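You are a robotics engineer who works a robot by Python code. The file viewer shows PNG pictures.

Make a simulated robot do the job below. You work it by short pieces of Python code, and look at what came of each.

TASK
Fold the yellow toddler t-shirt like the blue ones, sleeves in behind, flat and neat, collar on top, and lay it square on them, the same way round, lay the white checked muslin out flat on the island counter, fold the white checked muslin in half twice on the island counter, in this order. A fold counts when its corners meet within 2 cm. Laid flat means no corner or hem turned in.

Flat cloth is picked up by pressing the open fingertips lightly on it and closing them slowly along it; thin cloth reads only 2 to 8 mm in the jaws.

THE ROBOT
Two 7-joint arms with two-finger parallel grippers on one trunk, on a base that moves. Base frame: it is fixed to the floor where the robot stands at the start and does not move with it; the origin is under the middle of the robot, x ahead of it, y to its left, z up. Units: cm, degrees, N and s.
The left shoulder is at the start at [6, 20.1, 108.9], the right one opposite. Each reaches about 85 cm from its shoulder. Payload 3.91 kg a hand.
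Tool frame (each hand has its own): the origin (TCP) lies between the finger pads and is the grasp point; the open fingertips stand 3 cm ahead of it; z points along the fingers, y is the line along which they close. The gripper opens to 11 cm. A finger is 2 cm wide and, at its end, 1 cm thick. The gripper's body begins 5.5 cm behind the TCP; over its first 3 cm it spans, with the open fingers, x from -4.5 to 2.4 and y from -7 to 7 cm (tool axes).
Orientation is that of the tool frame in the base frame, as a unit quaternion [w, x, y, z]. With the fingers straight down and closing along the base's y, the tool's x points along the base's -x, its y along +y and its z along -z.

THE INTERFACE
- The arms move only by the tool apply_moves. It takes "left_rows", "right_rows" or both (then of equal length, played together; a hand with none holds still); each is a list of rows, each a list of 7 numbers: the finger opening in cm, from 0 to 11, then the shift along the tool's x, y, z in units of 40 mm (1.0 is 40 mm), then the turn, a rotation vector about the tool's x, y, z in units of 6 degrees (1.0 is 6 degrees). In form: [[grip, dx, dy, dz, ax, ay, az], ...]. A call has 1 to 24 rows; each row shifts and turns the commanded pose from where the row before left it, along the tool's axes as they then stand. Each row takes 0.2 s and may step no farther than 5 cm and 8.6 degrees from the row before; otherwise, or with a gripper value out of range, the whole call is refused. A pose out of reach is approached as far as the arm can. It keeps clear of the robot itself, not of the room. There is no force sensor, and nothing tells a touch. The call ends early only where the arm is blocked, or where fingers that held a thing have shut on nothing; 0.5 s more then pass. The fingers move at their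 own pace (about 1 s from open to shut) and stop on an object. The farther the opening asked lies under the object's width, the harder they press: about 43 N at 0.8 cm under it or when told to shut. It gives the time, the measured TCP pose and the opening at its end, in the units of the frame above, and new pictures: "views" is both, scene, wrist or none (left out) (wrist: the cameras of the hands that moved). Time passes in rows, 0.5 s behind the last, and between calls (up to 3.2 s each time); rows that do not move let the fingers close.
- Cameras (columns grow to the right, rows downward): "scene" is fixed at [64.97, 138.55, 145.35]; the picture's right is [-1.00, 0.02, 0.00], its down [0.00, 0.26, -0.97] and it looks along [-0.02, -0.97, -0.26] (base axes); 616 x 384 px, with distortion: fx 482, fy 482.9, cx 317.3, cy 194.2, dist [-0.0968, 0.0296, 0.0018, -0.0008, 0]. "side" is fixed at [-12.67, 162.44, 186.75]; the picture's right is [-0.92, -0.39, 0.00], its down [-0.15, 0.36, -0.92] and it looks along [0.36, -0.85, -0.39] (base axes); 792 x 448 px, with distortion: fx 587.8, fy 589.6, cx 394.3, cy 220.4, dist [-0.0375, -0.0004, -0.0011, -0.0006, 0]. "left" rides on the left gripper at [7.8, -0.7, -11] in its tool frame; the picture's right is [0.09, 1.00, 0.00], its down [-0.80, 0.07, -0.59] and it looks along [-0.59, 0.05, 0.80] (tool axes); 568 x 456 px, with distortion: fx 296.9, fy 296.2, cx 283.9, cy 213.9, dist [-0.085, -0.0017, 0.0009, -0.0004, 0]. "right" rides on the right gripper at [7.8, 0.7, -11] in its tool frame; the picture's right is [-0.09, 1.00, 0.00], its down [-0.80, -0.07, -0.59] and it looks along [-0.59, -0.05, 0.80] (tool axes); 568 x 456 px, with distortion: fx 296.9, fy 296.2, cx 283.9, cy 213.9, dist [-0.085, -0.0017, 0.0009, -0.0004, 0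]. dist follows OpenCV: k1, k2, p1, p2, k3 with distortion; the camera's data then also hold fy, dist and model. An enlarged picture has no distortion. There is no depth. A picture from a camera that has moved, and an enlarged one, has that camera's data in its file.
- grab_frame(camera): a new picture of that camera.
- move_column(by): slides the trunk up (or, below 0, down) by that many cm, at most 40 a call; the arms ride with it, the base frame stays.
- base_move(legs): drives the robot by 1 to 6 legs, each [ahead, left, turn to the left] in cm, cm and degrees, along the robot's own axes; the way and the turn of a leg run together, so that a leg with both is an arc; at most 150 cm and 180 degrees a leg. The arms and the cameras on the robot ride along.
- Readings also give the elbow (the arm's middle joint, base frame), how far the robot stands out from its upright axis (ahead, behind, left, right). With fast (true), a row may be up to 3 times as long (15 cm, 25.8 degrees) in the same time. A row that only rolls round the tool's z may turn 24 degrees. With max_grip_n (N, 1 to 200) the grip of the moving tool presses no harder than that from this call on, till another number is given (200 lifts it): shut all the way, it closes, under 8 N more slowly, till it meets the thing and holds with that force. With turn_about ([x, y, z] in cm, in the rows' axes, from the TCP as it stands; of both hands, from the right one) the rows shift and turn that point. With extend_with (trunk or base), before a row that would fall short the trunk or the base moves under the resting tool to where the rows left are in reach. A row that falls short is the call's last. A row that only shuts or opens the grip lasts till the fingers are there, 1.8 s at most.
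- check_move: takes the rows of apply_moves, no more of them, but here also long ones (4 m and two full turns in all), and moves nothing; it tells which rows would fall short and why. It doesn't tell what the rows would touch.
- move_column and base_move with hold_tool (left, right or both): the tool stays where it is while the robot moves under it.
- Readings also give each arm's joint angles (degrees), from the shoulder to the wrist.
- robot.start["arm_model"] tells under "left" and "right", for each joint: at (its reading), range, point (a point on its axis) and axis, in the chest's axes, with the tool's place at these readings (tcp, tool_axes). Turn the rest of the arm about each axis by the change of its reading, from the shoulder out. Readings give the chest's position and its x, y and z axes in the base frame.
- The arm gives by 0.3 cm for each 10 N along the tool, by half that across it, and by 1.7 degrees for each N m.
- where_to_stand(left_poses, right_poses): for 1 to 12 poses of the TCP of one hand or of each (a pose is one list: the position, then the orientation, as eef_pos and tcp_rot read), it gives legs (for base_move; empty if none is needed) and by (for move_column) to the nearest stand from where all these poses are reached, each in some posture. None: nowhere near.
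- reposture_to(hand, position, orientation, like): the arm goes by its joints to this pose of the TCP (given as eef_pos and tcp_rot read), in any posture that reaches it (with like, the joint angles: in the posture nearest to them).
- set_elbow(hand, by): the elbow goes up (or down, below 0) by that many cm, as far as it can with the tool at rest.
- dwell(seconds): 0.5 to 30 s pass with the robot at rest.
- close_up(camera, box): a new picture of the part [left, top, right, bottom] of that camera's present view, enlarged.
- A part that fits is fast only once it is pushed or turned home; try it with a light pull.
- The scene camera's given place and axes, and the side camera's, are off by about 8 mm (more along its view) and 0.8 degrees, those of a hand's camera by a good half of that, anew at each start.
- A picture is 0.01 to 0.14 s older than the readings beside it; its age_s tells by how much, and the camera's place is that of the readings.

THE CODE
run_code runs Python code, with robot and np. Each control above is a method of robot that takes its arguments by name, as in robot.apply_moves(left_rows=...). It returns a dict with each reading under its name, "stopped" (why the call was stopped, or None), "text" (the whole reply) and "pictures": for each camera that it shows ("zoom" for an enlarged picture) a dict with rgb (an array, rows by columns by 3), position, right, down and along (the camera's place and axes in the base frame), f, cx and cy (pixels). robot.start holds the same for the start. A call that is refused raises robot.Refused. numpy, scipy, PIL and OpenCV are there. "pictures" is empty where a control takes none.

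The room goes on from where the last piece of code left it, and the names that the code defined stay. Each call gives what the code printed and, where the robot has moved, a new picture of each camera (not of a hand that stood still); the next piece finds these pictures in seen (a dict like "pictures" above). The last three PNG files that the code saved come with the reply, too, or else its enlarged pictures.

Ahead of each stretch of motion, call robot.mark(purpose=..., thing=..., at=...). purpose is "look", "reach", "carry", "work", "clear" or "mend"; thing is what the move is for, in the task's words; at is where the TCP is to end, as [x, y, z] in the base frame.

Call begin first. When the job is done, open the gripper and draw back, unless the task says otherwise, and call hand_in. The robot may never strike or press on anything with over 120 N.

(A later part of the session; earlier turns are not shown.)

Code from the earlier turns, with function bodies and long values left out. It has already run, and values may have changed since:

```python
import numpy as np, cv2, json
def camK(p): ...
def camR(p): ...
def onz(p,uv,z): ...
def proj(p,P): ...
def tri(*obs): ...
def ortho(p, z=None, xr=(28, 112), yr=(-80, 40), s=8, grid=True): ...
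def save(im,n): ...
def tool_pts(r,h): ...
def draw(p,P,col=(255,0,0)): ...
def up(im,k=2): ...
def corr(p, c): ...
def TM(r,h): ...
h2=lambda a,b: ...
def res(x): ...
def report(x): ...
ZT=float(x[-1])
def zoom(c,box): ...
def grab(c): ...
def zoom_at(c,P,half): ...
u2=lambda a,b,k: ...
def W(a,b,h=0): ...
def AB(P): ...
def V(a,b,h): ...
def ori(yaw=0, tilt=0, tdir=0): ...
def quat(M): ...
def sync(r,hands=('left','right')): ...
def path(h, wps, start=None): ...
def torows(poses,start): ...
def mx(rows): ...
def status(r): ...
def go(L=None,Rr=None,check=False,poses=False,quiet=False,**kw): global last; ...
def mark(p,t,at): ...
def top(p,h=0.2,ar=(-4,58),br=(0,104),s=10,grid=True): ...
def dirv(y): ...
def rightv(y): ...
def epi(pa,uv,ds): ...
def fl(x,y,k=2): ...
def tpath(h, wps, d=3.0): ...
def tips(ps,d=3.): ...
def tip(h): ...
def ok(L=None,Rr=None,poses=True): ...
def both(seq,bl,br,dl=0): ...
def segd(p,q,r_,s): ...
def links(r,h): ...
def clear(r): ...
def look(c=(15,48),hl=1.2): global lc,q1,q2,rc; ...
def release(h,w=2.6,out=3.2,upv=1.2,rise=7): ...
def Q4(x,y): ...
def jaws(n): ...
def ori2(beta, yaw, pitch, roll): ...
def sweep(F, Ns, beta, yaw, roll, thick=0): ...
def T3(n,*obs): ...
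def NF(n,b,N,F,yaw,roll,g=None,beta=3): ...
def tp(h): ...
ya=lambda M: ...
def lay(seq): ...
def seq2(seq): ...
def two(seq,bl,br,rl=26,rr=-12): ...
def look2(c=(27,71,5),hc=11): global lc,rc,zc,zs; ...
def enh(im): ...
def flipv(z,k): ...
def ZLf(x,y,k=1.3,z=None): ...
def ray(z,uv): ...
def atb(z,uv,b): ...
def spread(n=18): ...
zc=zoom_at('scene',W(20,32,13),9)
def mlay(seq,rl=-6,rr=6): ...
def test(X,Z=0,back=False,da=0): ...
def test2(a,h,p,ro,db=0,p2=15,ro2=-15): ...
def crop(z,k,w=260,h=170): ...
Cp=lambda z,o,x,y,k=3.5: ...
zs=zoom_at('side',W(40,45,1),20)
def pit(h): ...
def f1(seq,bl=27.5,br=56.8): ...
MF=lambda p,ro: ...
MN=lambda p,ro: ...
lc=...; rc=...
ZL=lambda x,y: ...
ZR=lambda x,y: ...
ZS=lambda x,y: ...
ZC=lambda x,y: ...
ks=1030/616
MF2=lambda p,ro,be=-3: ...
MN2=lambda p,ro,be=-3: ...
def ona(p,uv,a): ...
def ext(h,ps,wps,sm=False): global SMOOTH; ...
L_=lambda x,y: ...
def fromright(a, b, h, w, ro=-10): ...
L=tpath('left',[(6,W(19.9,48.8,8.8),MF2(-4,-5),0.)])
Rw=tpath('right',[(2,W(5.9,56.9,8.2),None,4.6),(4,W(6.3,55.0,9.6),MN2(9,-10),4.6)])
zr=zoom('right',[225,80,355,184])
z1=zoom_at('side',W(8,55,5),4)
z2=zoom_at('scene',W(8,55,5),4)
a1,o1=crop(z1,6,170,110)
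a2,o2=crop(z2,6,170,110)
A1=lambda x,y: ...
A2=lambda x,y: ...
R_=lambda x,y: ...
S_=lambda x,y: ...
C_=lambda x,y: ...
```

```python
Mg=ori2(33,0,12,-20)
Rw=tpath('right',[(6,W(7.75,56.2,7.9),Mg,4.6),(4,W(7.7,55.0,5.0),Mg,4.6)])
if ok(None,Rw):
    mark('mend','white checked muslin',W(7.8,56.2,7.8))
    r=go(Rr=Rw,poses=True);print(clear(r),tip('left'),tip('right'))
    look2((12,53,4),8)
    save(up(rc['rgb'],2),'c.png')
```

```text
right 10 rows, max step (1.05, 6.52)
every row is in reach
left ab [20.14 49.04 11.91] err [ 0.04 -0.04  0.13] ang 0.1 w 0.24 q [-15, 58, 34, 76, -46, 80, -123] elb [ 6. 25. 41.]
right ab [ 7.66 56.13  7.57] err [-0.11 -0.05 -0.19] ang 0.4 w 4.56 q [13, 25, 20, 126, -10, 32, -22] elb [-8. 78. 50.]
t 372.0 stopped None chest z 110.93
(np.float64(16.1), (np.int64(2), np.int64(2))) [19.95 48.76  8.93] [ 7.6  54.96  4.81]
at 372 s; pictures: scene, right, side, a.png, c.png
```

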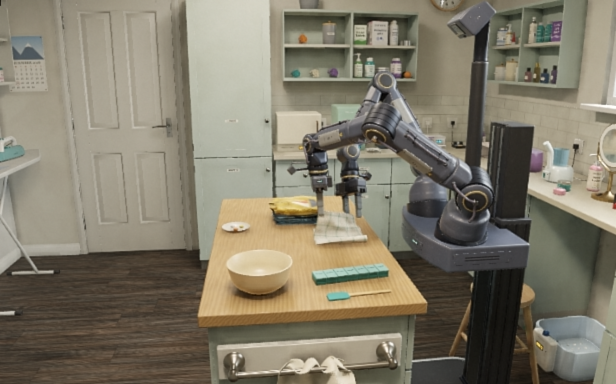

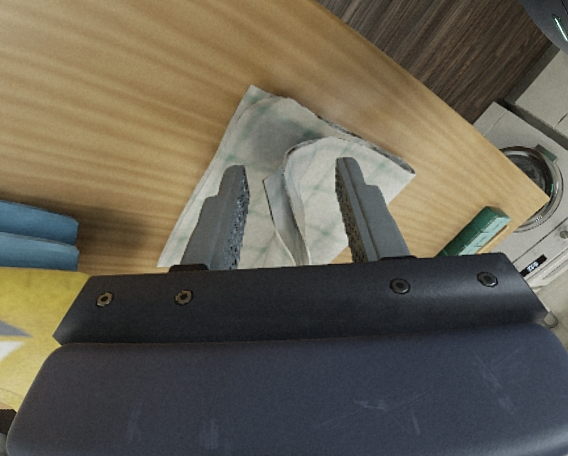

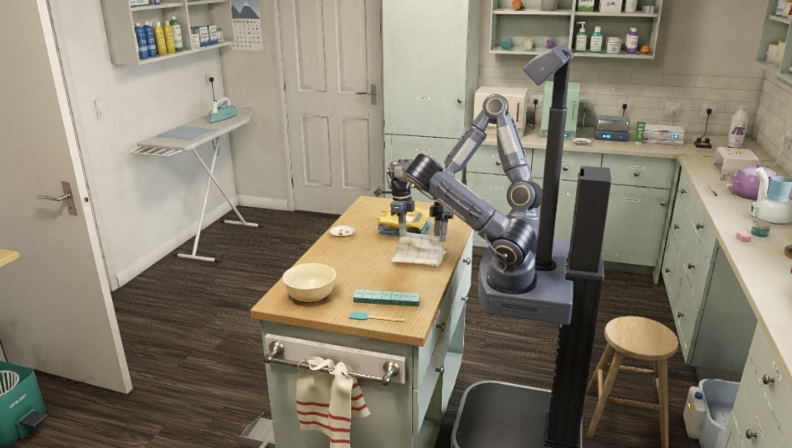

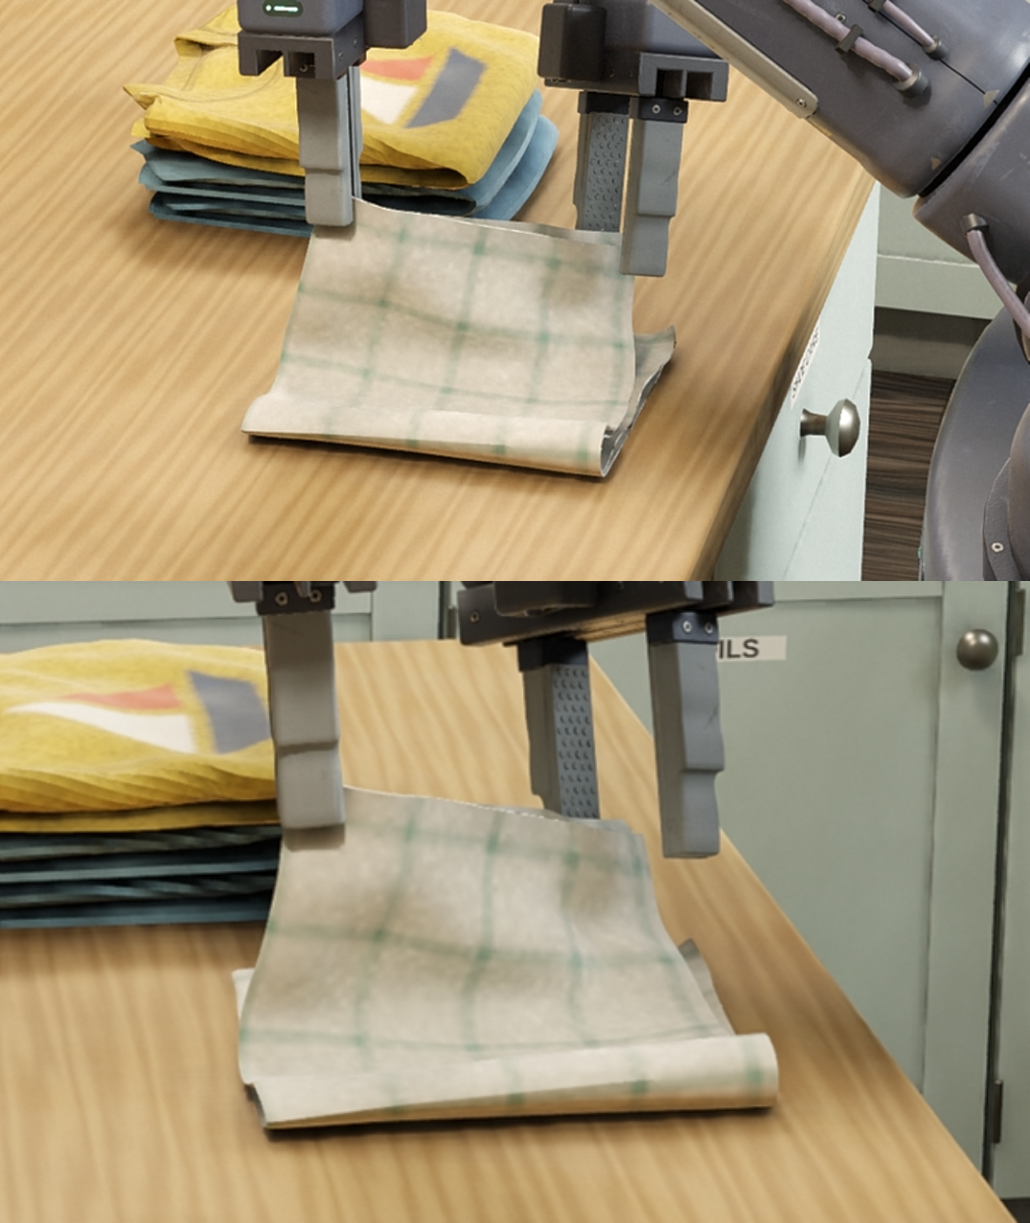

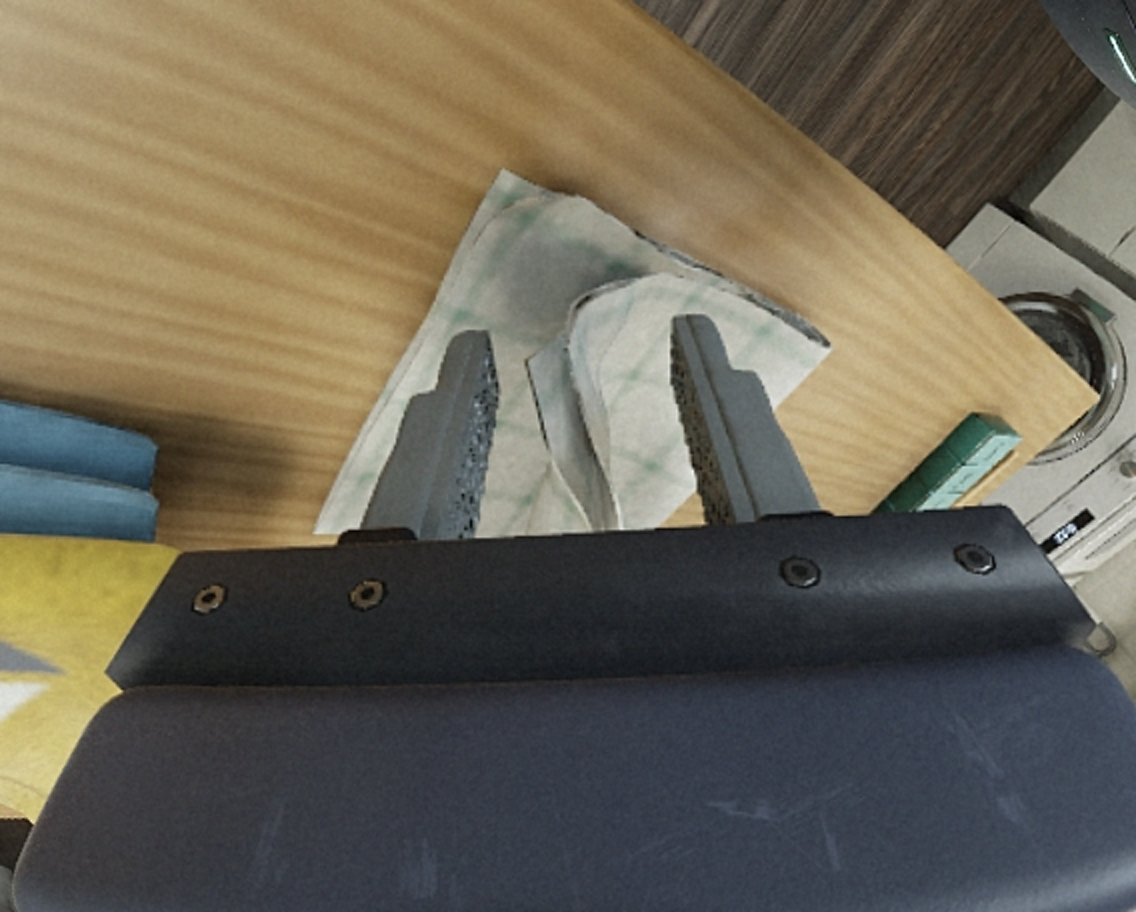

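```python
SMOOTH=False
Rw=tpath('right',[(5,W(7.75,55.0,4.75),None,0.),(2,None,None,0.)])
SMOOTH=True
Rw=ext('right',Rw,[(4,W(6.8,51.6,7.6),ori2(17,0,8,-14),0.),(5,W(6.35,46.4,9.9),MN2(6,-6),0.)],sm=True)
L=tpath('left',[(7,None,None,0.),(4,W(20.4,48.4,9.0),None,0.),(5,W(20.95,47.3,9.5),MF2(-4,-5),0.)])
d=[np.linalg.norm((a[0]+3*a[1][:,2])-(b[0]+3*b[1][:,2])) for a,b in zip(L,Rw)];print(np.round(d,1))
if ok(L,Rw):
    mark('mend','white checked muslin',W(6.1,46.7,12.8))
    r=go(L,Rw,poses=True);print(clear(r),tip('left'),tip('right'))
    look2((14,50,4),9)
    save(up(lc['rgb'],2),'b.png');save(up(rc['rgb'],2),'c.png')
```

```text
[14.2 14.2 14.2 14.2 14.2 14.2 14.2 14.2 14.  14.  14.  14.1 14.2 14.4
 14.6 14.6]
left 16 rows, max step (0.35, 0.0)
right 16 rows, max step (1.6, 4.62)
every row is in reach
left ab [21.05 47.49 12.66] err [-0.1  -0.08  0.18] ang 0.1 w 0.24 q [-13, 57, 34, 75, -46, 81, -126] elb [ 6. 24. 42.]
right ab [ 5.85 46.72 12.73] err [-0.17  0.02 -0.14] ang 0.3 w 0.27 q [-37, 24, 0, 122, -25, 40, 58] elb [-11.  67.  54.]
t 382.2 stopped None chest z 110.93
(np.float64(15.8), (np.int64(1), np.int64(1))) [20.86 47.21  9.68] [ 6.18 46.42  9.76]
at 382 s; pictures: scene, right, left, side, a.png, b.png, c.png
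```

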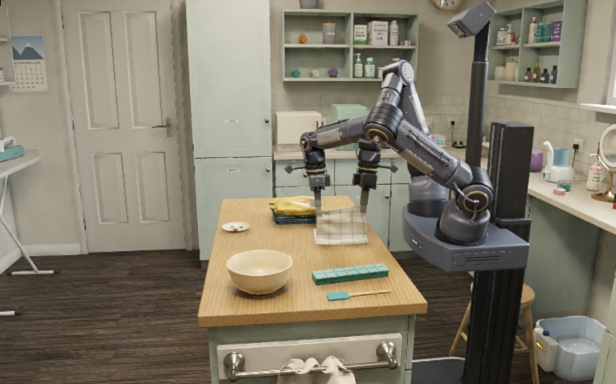

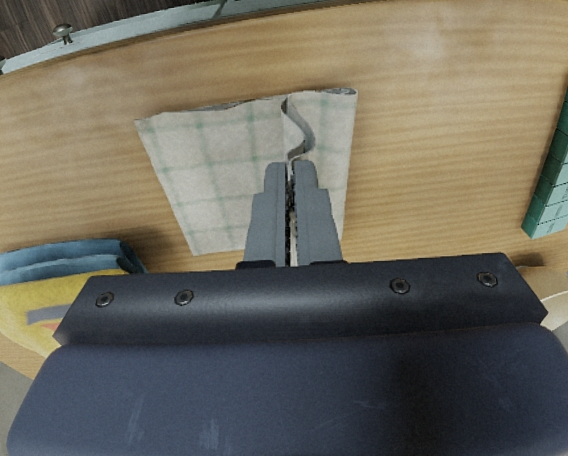

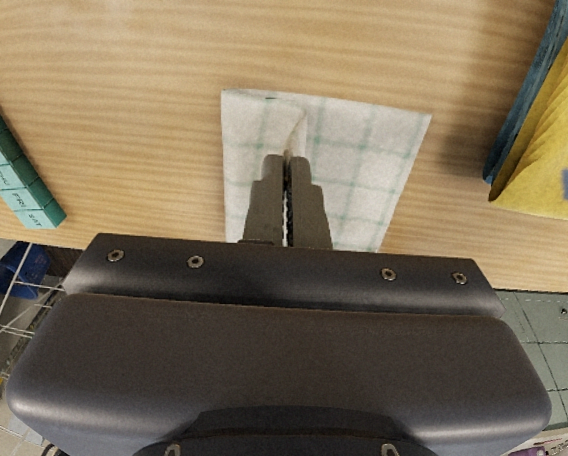

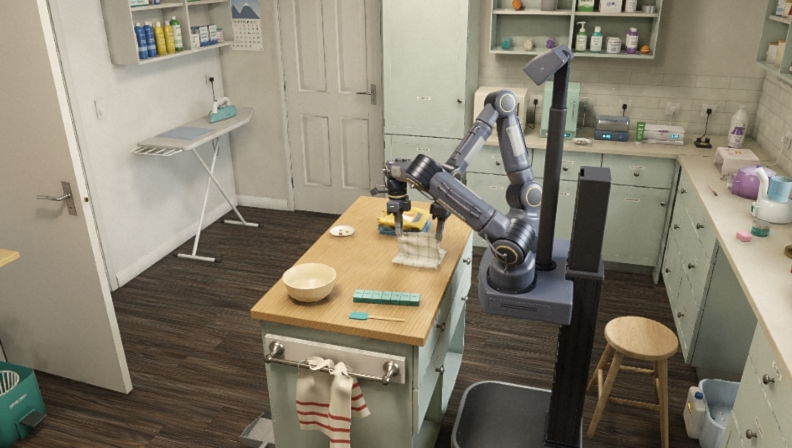

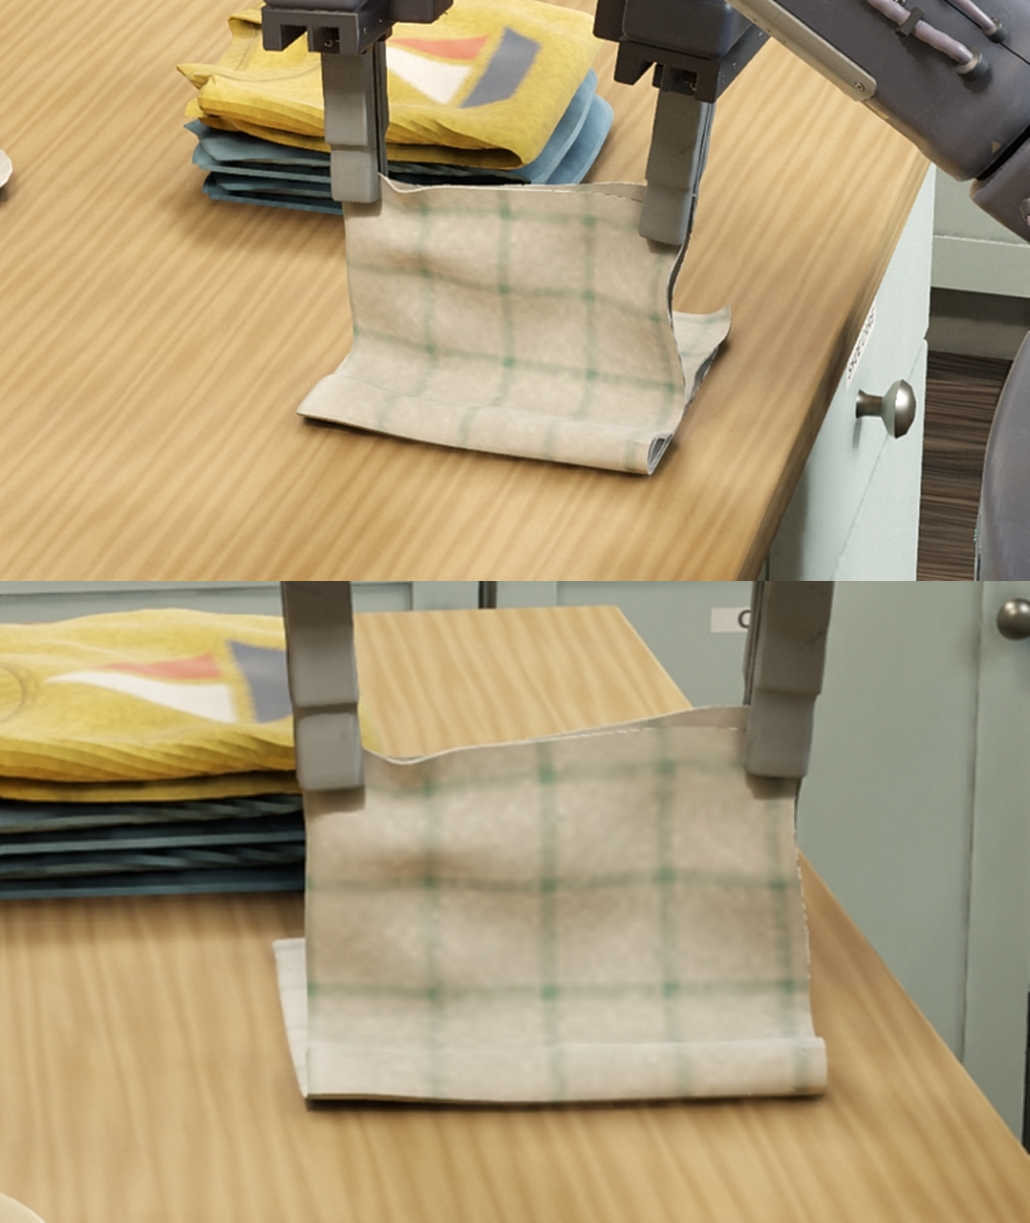

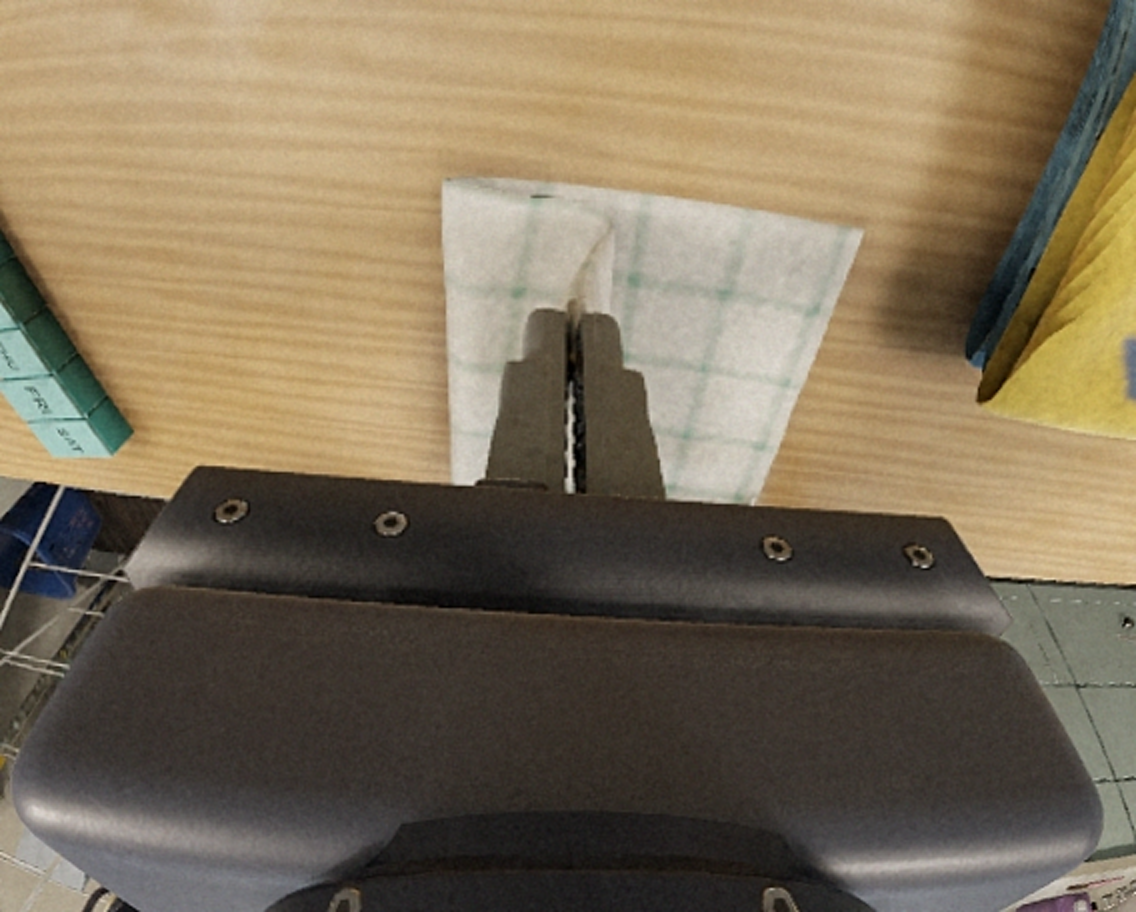

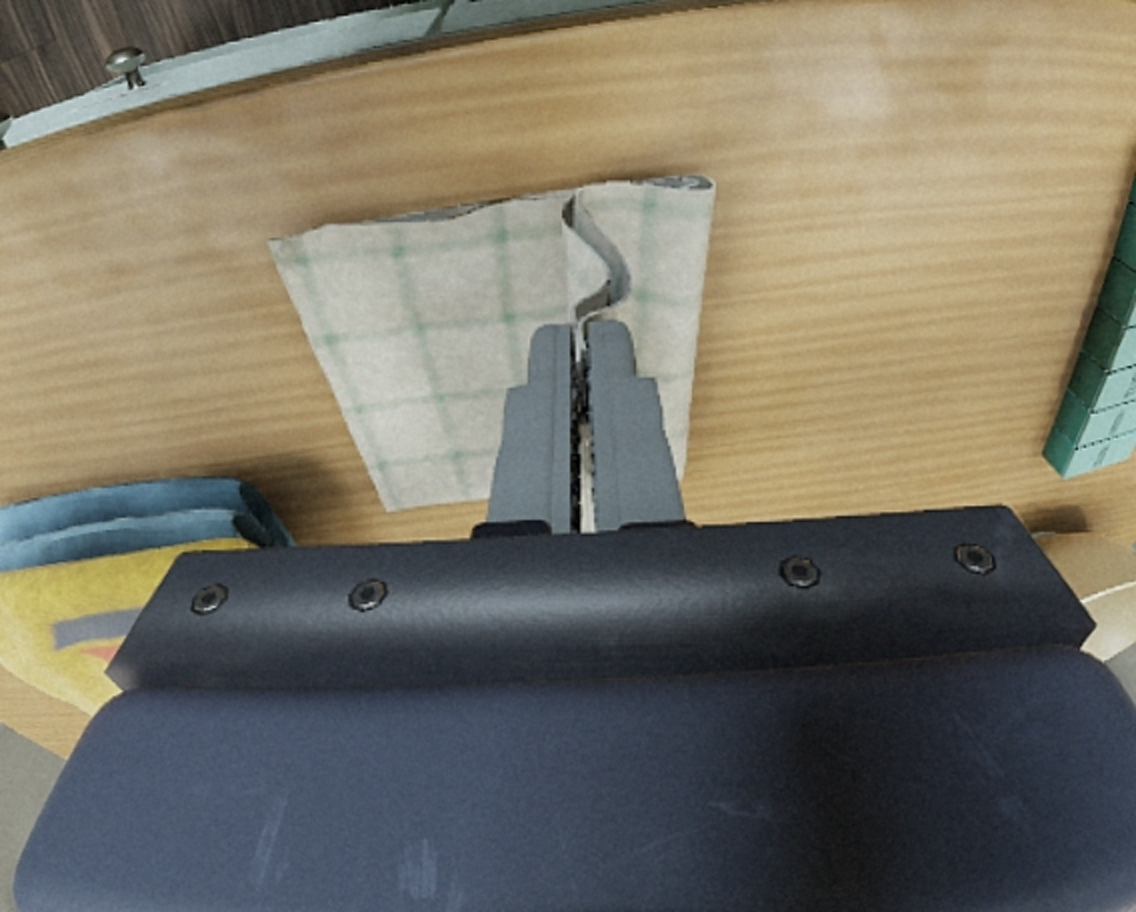

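```python
zl=zoom('left',[205,70,445,262]);zr=zoom('right',[125,70,375,270])
tl=top(zl,0.6,(12,25),(38,61),42);tr=top(zr,0.6,(3,16),(38,61),42)
save(np.vstack([enh(tl),enh(tr)]),'a.png')
z5=zoom('right',[265,80,370,164]);save(up(z5['rgb'],2),'b.png')
z6=zoom('right',[240,140,335,216]);save(up(z6['rgb'],2),'c.png')
```

```text
at 382 s; pictures: a.png, b.png, c.png
```

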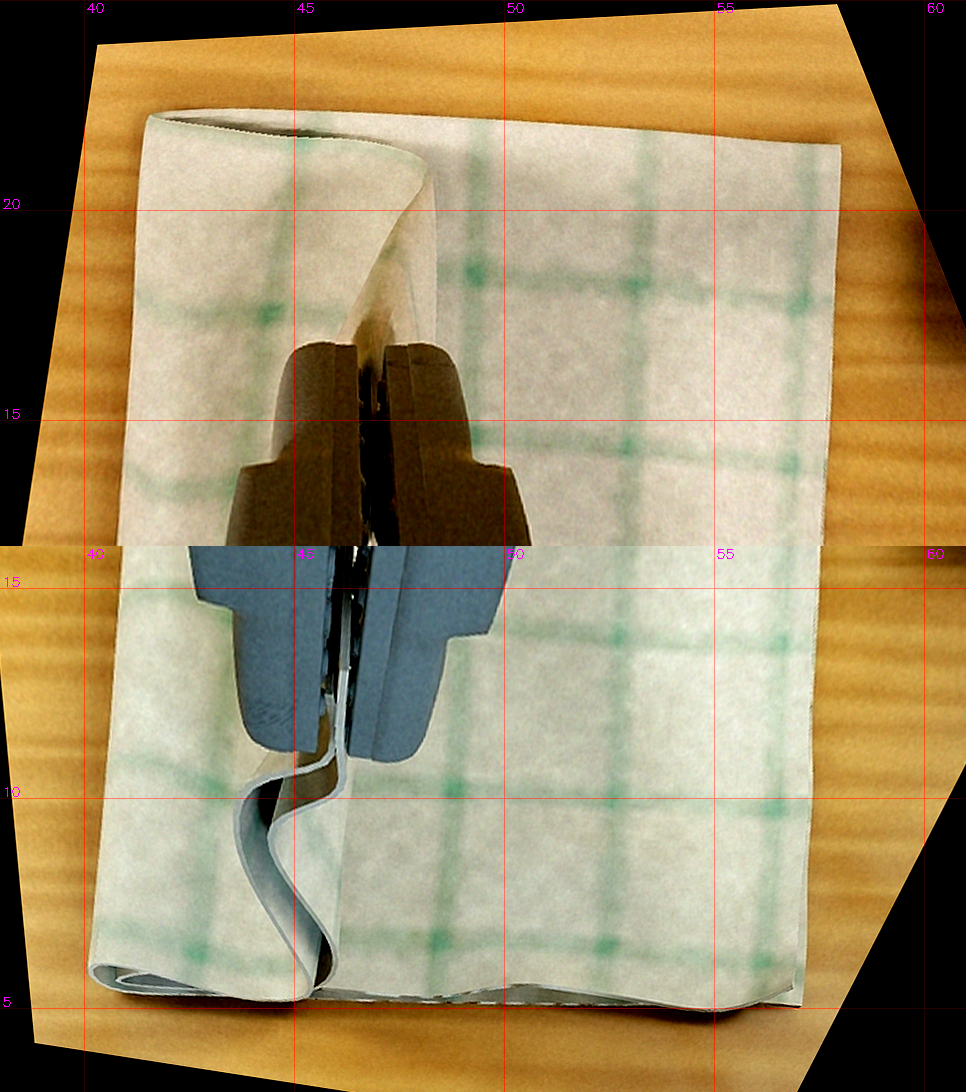

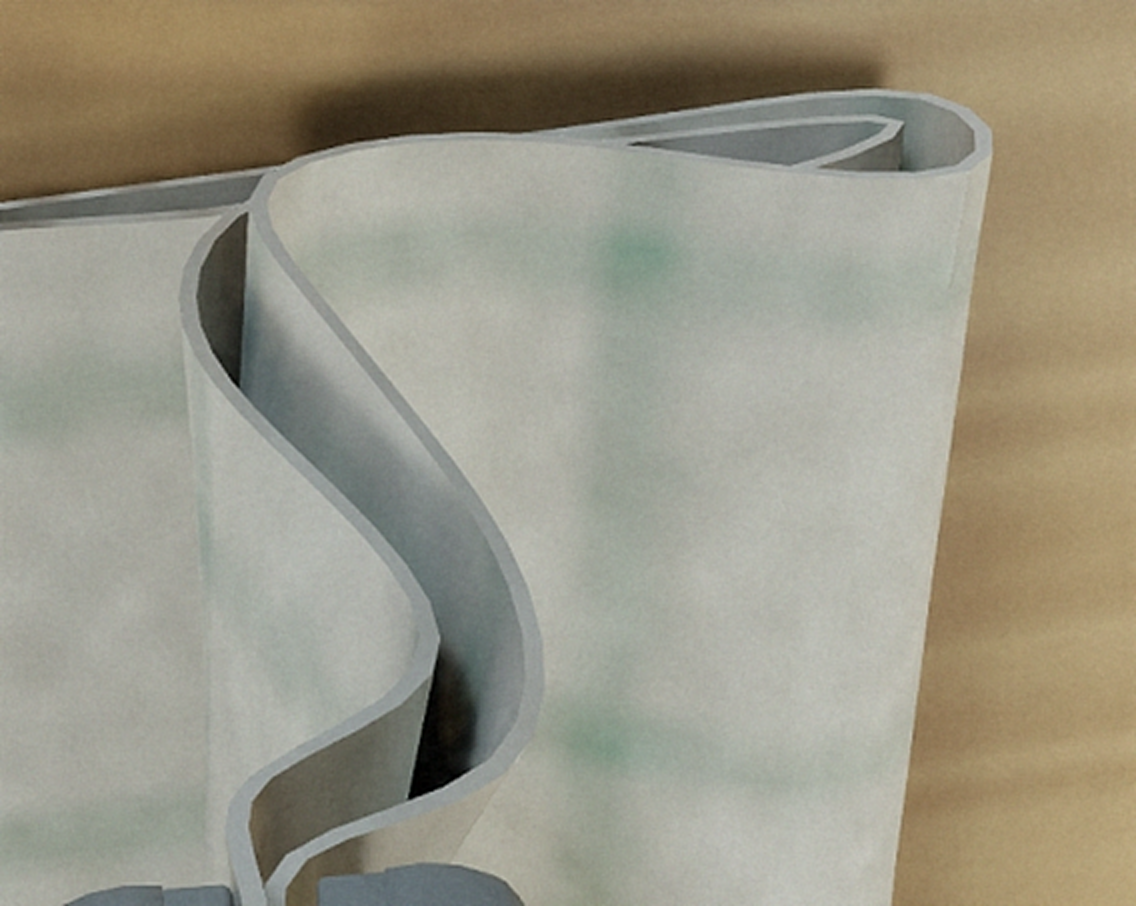

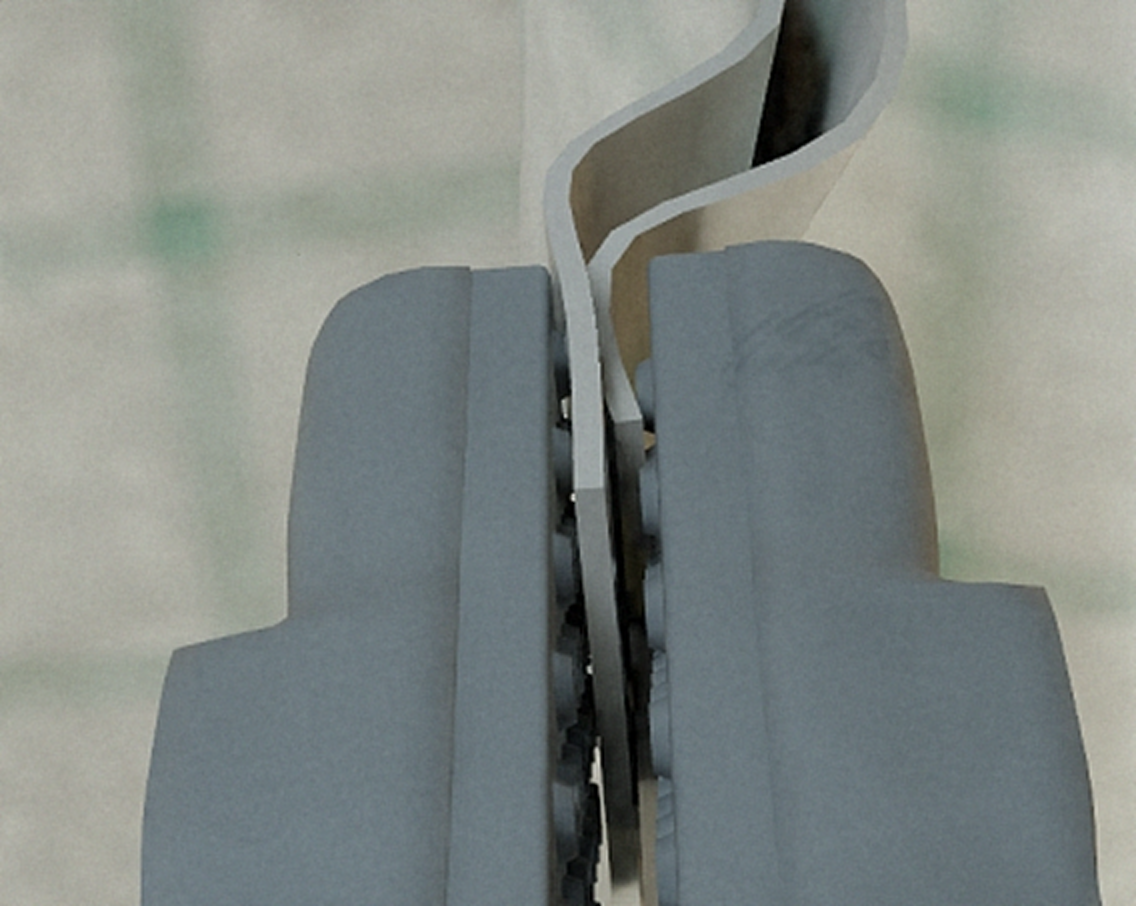

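```python
L=tpath('left',[(2,W(20.95,48.5,7.9),MF2(-4,-7),0.),(4,W(20.7,52.2,5.05),MF2(-3,-10),0.),(3,W(20.5,54.6,3.0),MF2(-2,-12),0.)])
Rw=tpath('right',[(2,W(6.25,48.0,8.2),MN2(5,-9),0.),(4,W(5.95,51.7,5.5),MN2(4,-16),0.),(3,W(5.75,53.95,3.3),MN2(3,-21),0.)])
d=[np.linalg.norm((a[0]+3*a[1][:,2])-(b[0]+3*b[1][:,2])) for a,b in zip(L,Rw)];print(np.round(d,1))
if ok(L,Rw):
    mark('mend','white checked muslin',W(13,55,6))
    r=go(L,Rw,poses=True);print(clear(r),tip('left'),tip('right'))
    look2((14,50,2),9)
    zl=zoom('left',[80,80,360,304]);zr=zoom('right',[210,80,510,320])
    tl=top(zl,0.7,(12,25),(38,61),42);tr=top(zr,0.7,(3,16),(38,61),42)
    save(np.vstack([enh(tl),enh(tr)]),'b.png')
    z5=zoom('right',[210,100,390,244]);save(up(z5['rgb'],2),'c.png')
```

```text
[14.7 14.7 14.7 14.8 14.8 14.8 14.8 14.8 14.8]
left 9 rows, max step (1.34, 1.0)
right 9 rows, max step (1.51, 1.77)
every row is in reach
left ab [20.55 55.24  6.08] err [-0.01  0.01  0.15] ang 0.2 w 0.24 q [-25, 71, 28, 64, -50, 81, -119] elb [ 7. 33. 37.]
right ab [ 5.47 55.08  5.88] err [-0.08  0.06 -0.22] ang 0.4 w 0.27 q [2, 24, 10, 134, -12, 18, 20] elb [-8. 76. 51.]
t 384.6 stopped None chest z 110.93
(np.float64(15.6), (np.int64(2), np.int64(2))) [20.48 54.63  3.15] [ 5.69 54.01  3.09]
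at 385 s; pictures: scene, right, left, side, a.png, b.png, c.png
```

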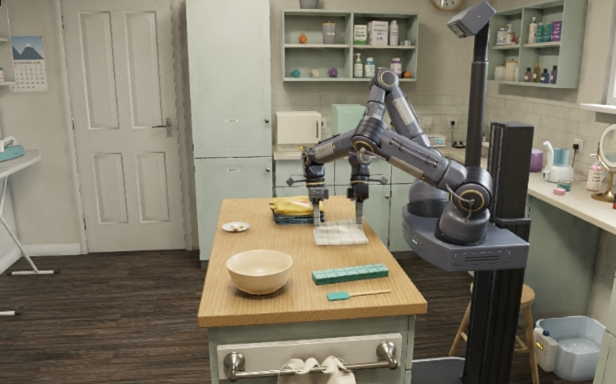

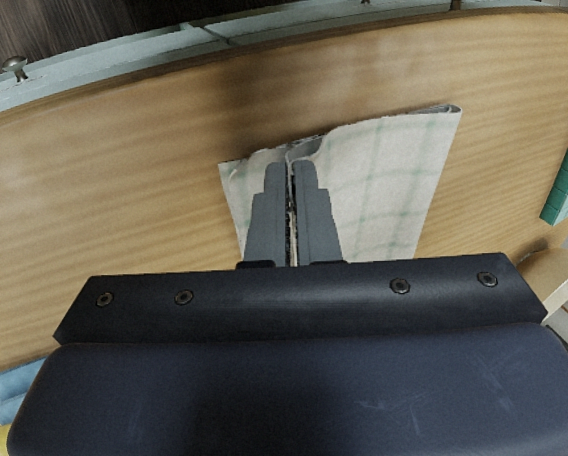

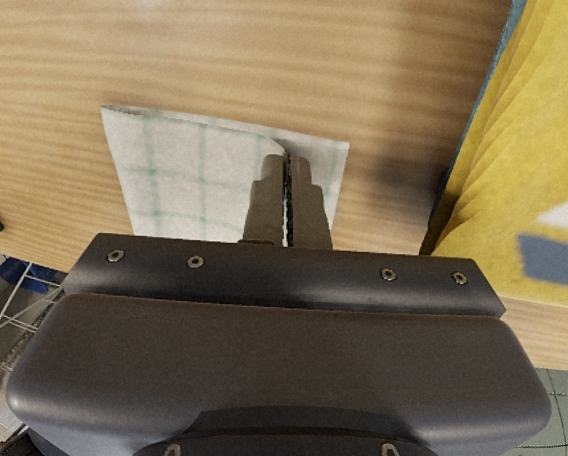

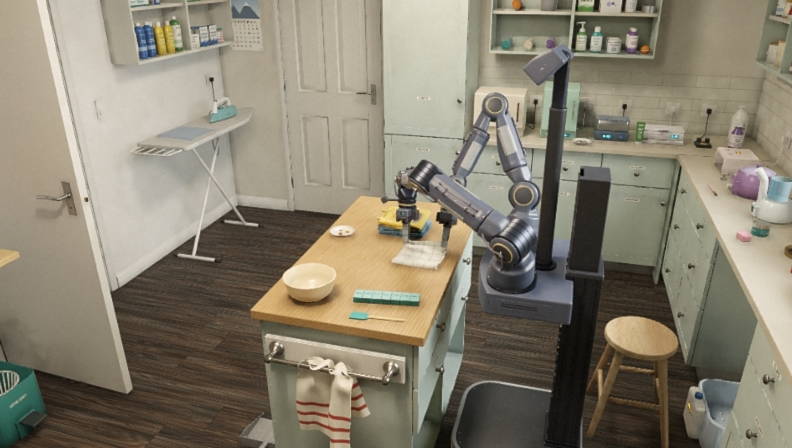

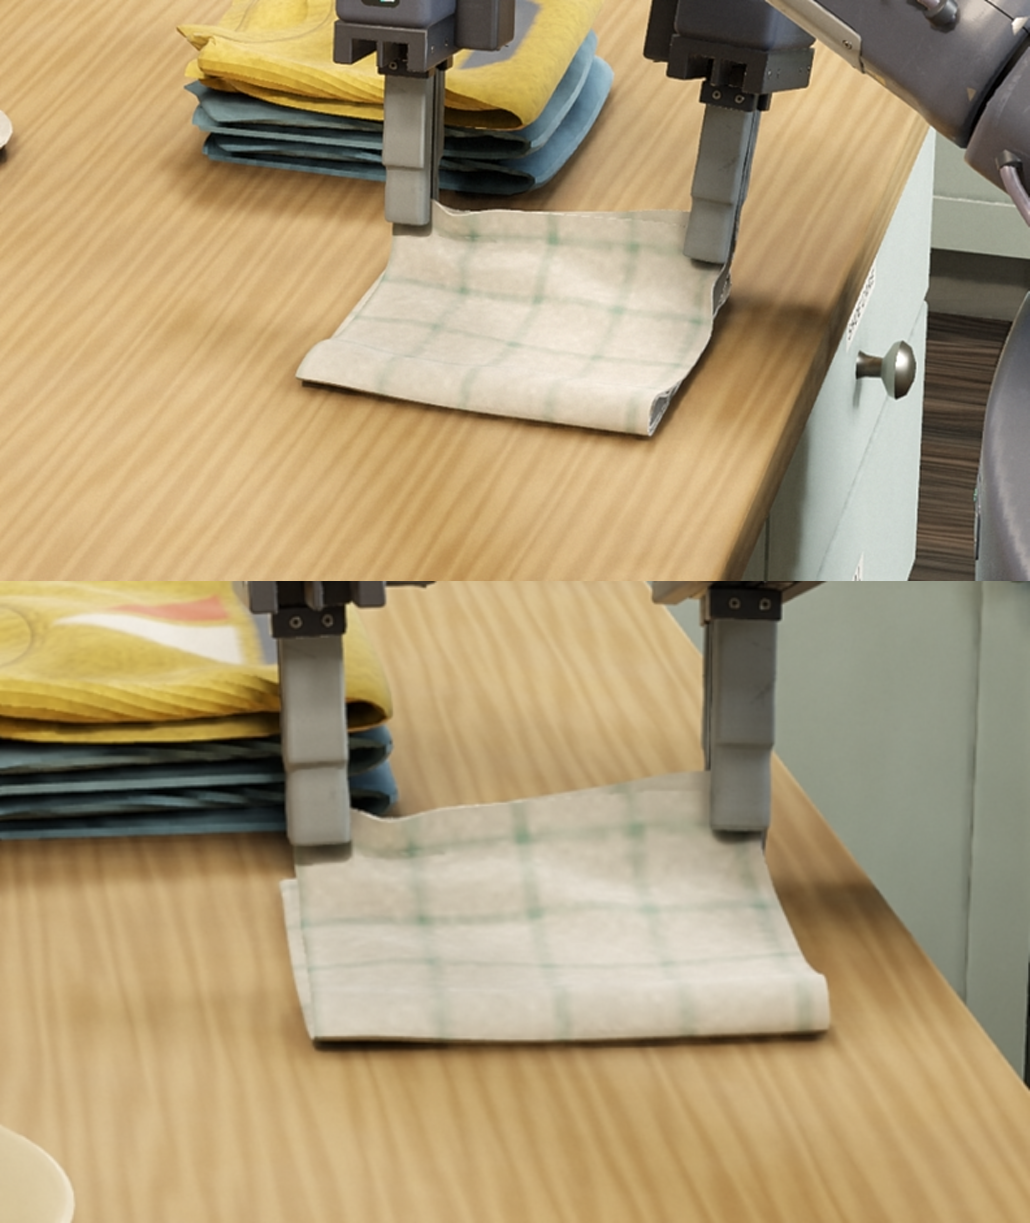

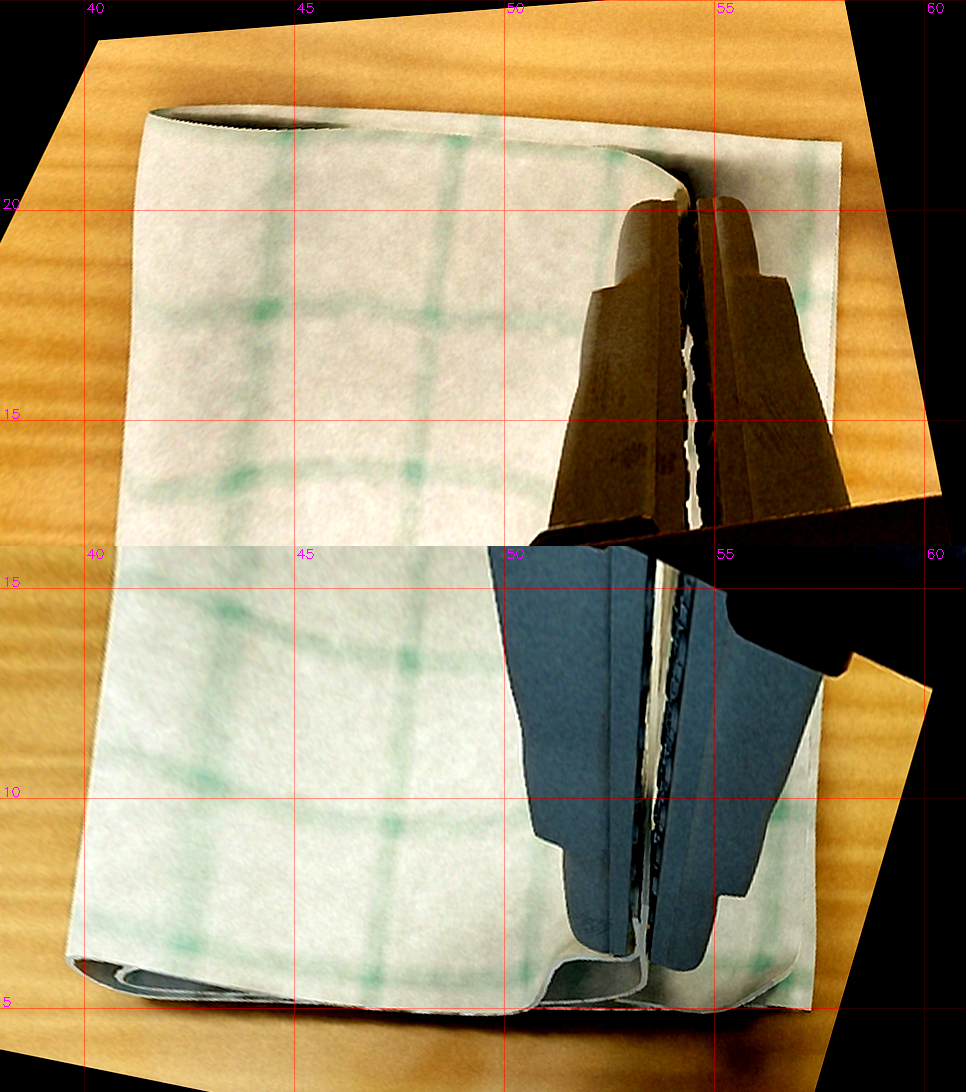

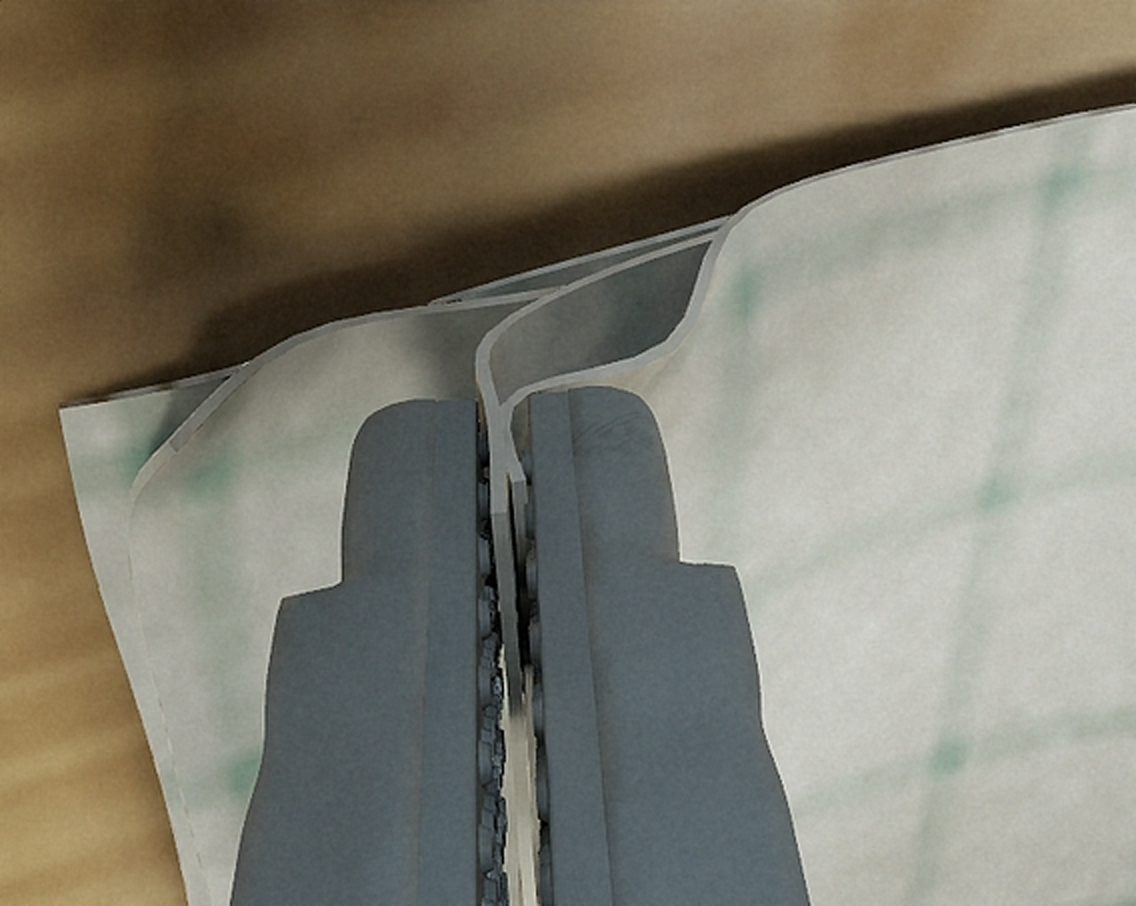

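```python
outer=[(1060,122),(900,155),(800,183),(750,205),(722,235),(700,285),(683,330),(660,352),(600,372),(540,388),(510,405),(505,430),(518,480)]
inner=[(1060,122),(900,175),(722,232),(640,258),(560,290),(505,322),(483,355),(486,390),(497,440),(500,513)]
for n,c,As in(('S',outer,(4.65,4.85)),('R',inner,(4.9,5.2))):
    for a in As:
        P=np.array([ona(z5,u2(x,y,2),a+max(0,x-500)/560*0.35) for x,y in c]);Ln=np.linalg.norm(np.diff(P,axis=0),axis=1).sum();print(n,a,'flat end',(P[0,1]+Ln).round(2),P[:,1:].round(1).tolist())
print('P',AB(onz(z5,u2(60,407,2),ZT+.2)),'Q',ona(z5,u2(172,447,2),5.09))
print('lines',[AB(onz(z5,u2(x,y,2),ZT+.6)) for x,y in((1058,180),(995,492),(948,757))])
```

```text
S 4.65 flat end 56.11 [[47.0, 0.7], [48.8, 0.6], [49.9, 0.7], [50.6, 0.9], [51.1, 1.4], [51.7, 2.1], [52.2, 2.8], [52.5, 3.0], [53.1, 3.1], [53.7, 3.1], [54.0, 3.3], [54.2, 3.6], [54.4, 4.3]]
S 4.85 flat end 56.06 [[46.7, 0.4], [48.5, 0.3], [49.7, 0.4], [50.4, 0.6], [50.9, 1.0], [51.5, 1.8], [52.0, 2.5], [52.4, 2.7], [53.0, 2.8], [53.6, 2.8], [53.9, 3.0], [54.1, 3.3], [54.3, 4.0]]
R 4.9 flat end 56.58 [[46.6, 0.3], [48.7, 0.6], [50.8, 0.9], [51.8, 1.0], [52.7, 1.2], [53.4, 1.6], [53.8, 2.0], [54.0, 2.6], [54.2, 3.3], [54.5, 4.3]]
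R 5.2 flat end 56.51 [[46.2, -0.3], [48.4, 0.0], [50.6, 0.3], [51.5, 0.4], [52.5, 0.7], [53.2, 1.0], [53.6, 1.5], [53.8, 2.1], [54.0, 2.9], [54.4, 3.9]]
P [ 5.2  57.26  0.2 ] Q [ 5.09 56.53  1.65]
lines [array([ 5.7 , 46.85,  0.6 ]), array([ 9.41, 47.29,  0.6 ]), array([13.39, 47.67,  0.6 ])]
at 385 s; pictures: none, as the robot has not moved
```

```python
L=tpath('left',[(5,W(20.6,53.0,5.0),MF2(-3,-12),0.)])
Rw=tpath('right',[(5,W(6.05,53.6,5.7),MN2(3,-24),0.)])
if ok(L,Rw):
    mark('mend','white checked muslin',W(5.9,54.8,8.4))
    r=go(L,Rw,poses=True);print(clear(r),tip('left'),tip('right'))
    look2((14,50,2),9)
    zl=zoom('left',[90,70,380,302]);zr=zoom('right',[190,70,490,310])
    tl=top(zl,0.7,(12,25),(38,61),42);tr=top(zr,0.7,(3,16),(38,61),42)
    save(np.vstack([enh(tl),enh(tr)]),'b.png')
    z5=zoom('right',[190,80,440,280]);save(up(z5['rgb'],2),'c.png')
```

```text
left 5 rows, max step (0.76, 0.2)
right 5 rows, max step (0.71, 0.6)
every row is in reach
left ab [20.66 53.68  8.07] err [-0.06  0.04  0.14] ang 0.4 w 0.24 q [-24, 68, 29, 65, -49, 83, -121] elb [ 7. 32. 38.]
right ab [ 5.71 54.86  8.22] err [-0.13  0.05 -0.22] ang 0.6 w 0.27 q [8, 21, 17, 133, -7, 23, 15] elb [-10.  77.  51.]
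t 386.1 stopped None chest z 110.93
(np.float64(15.7), (np.int64(2), np.int64(2))) [20.55 53.06  5.14] [ 5.94 53.65  5.49]
at 386 s; pictures: scene, right, left, side, a.png, b.png, c.png
```

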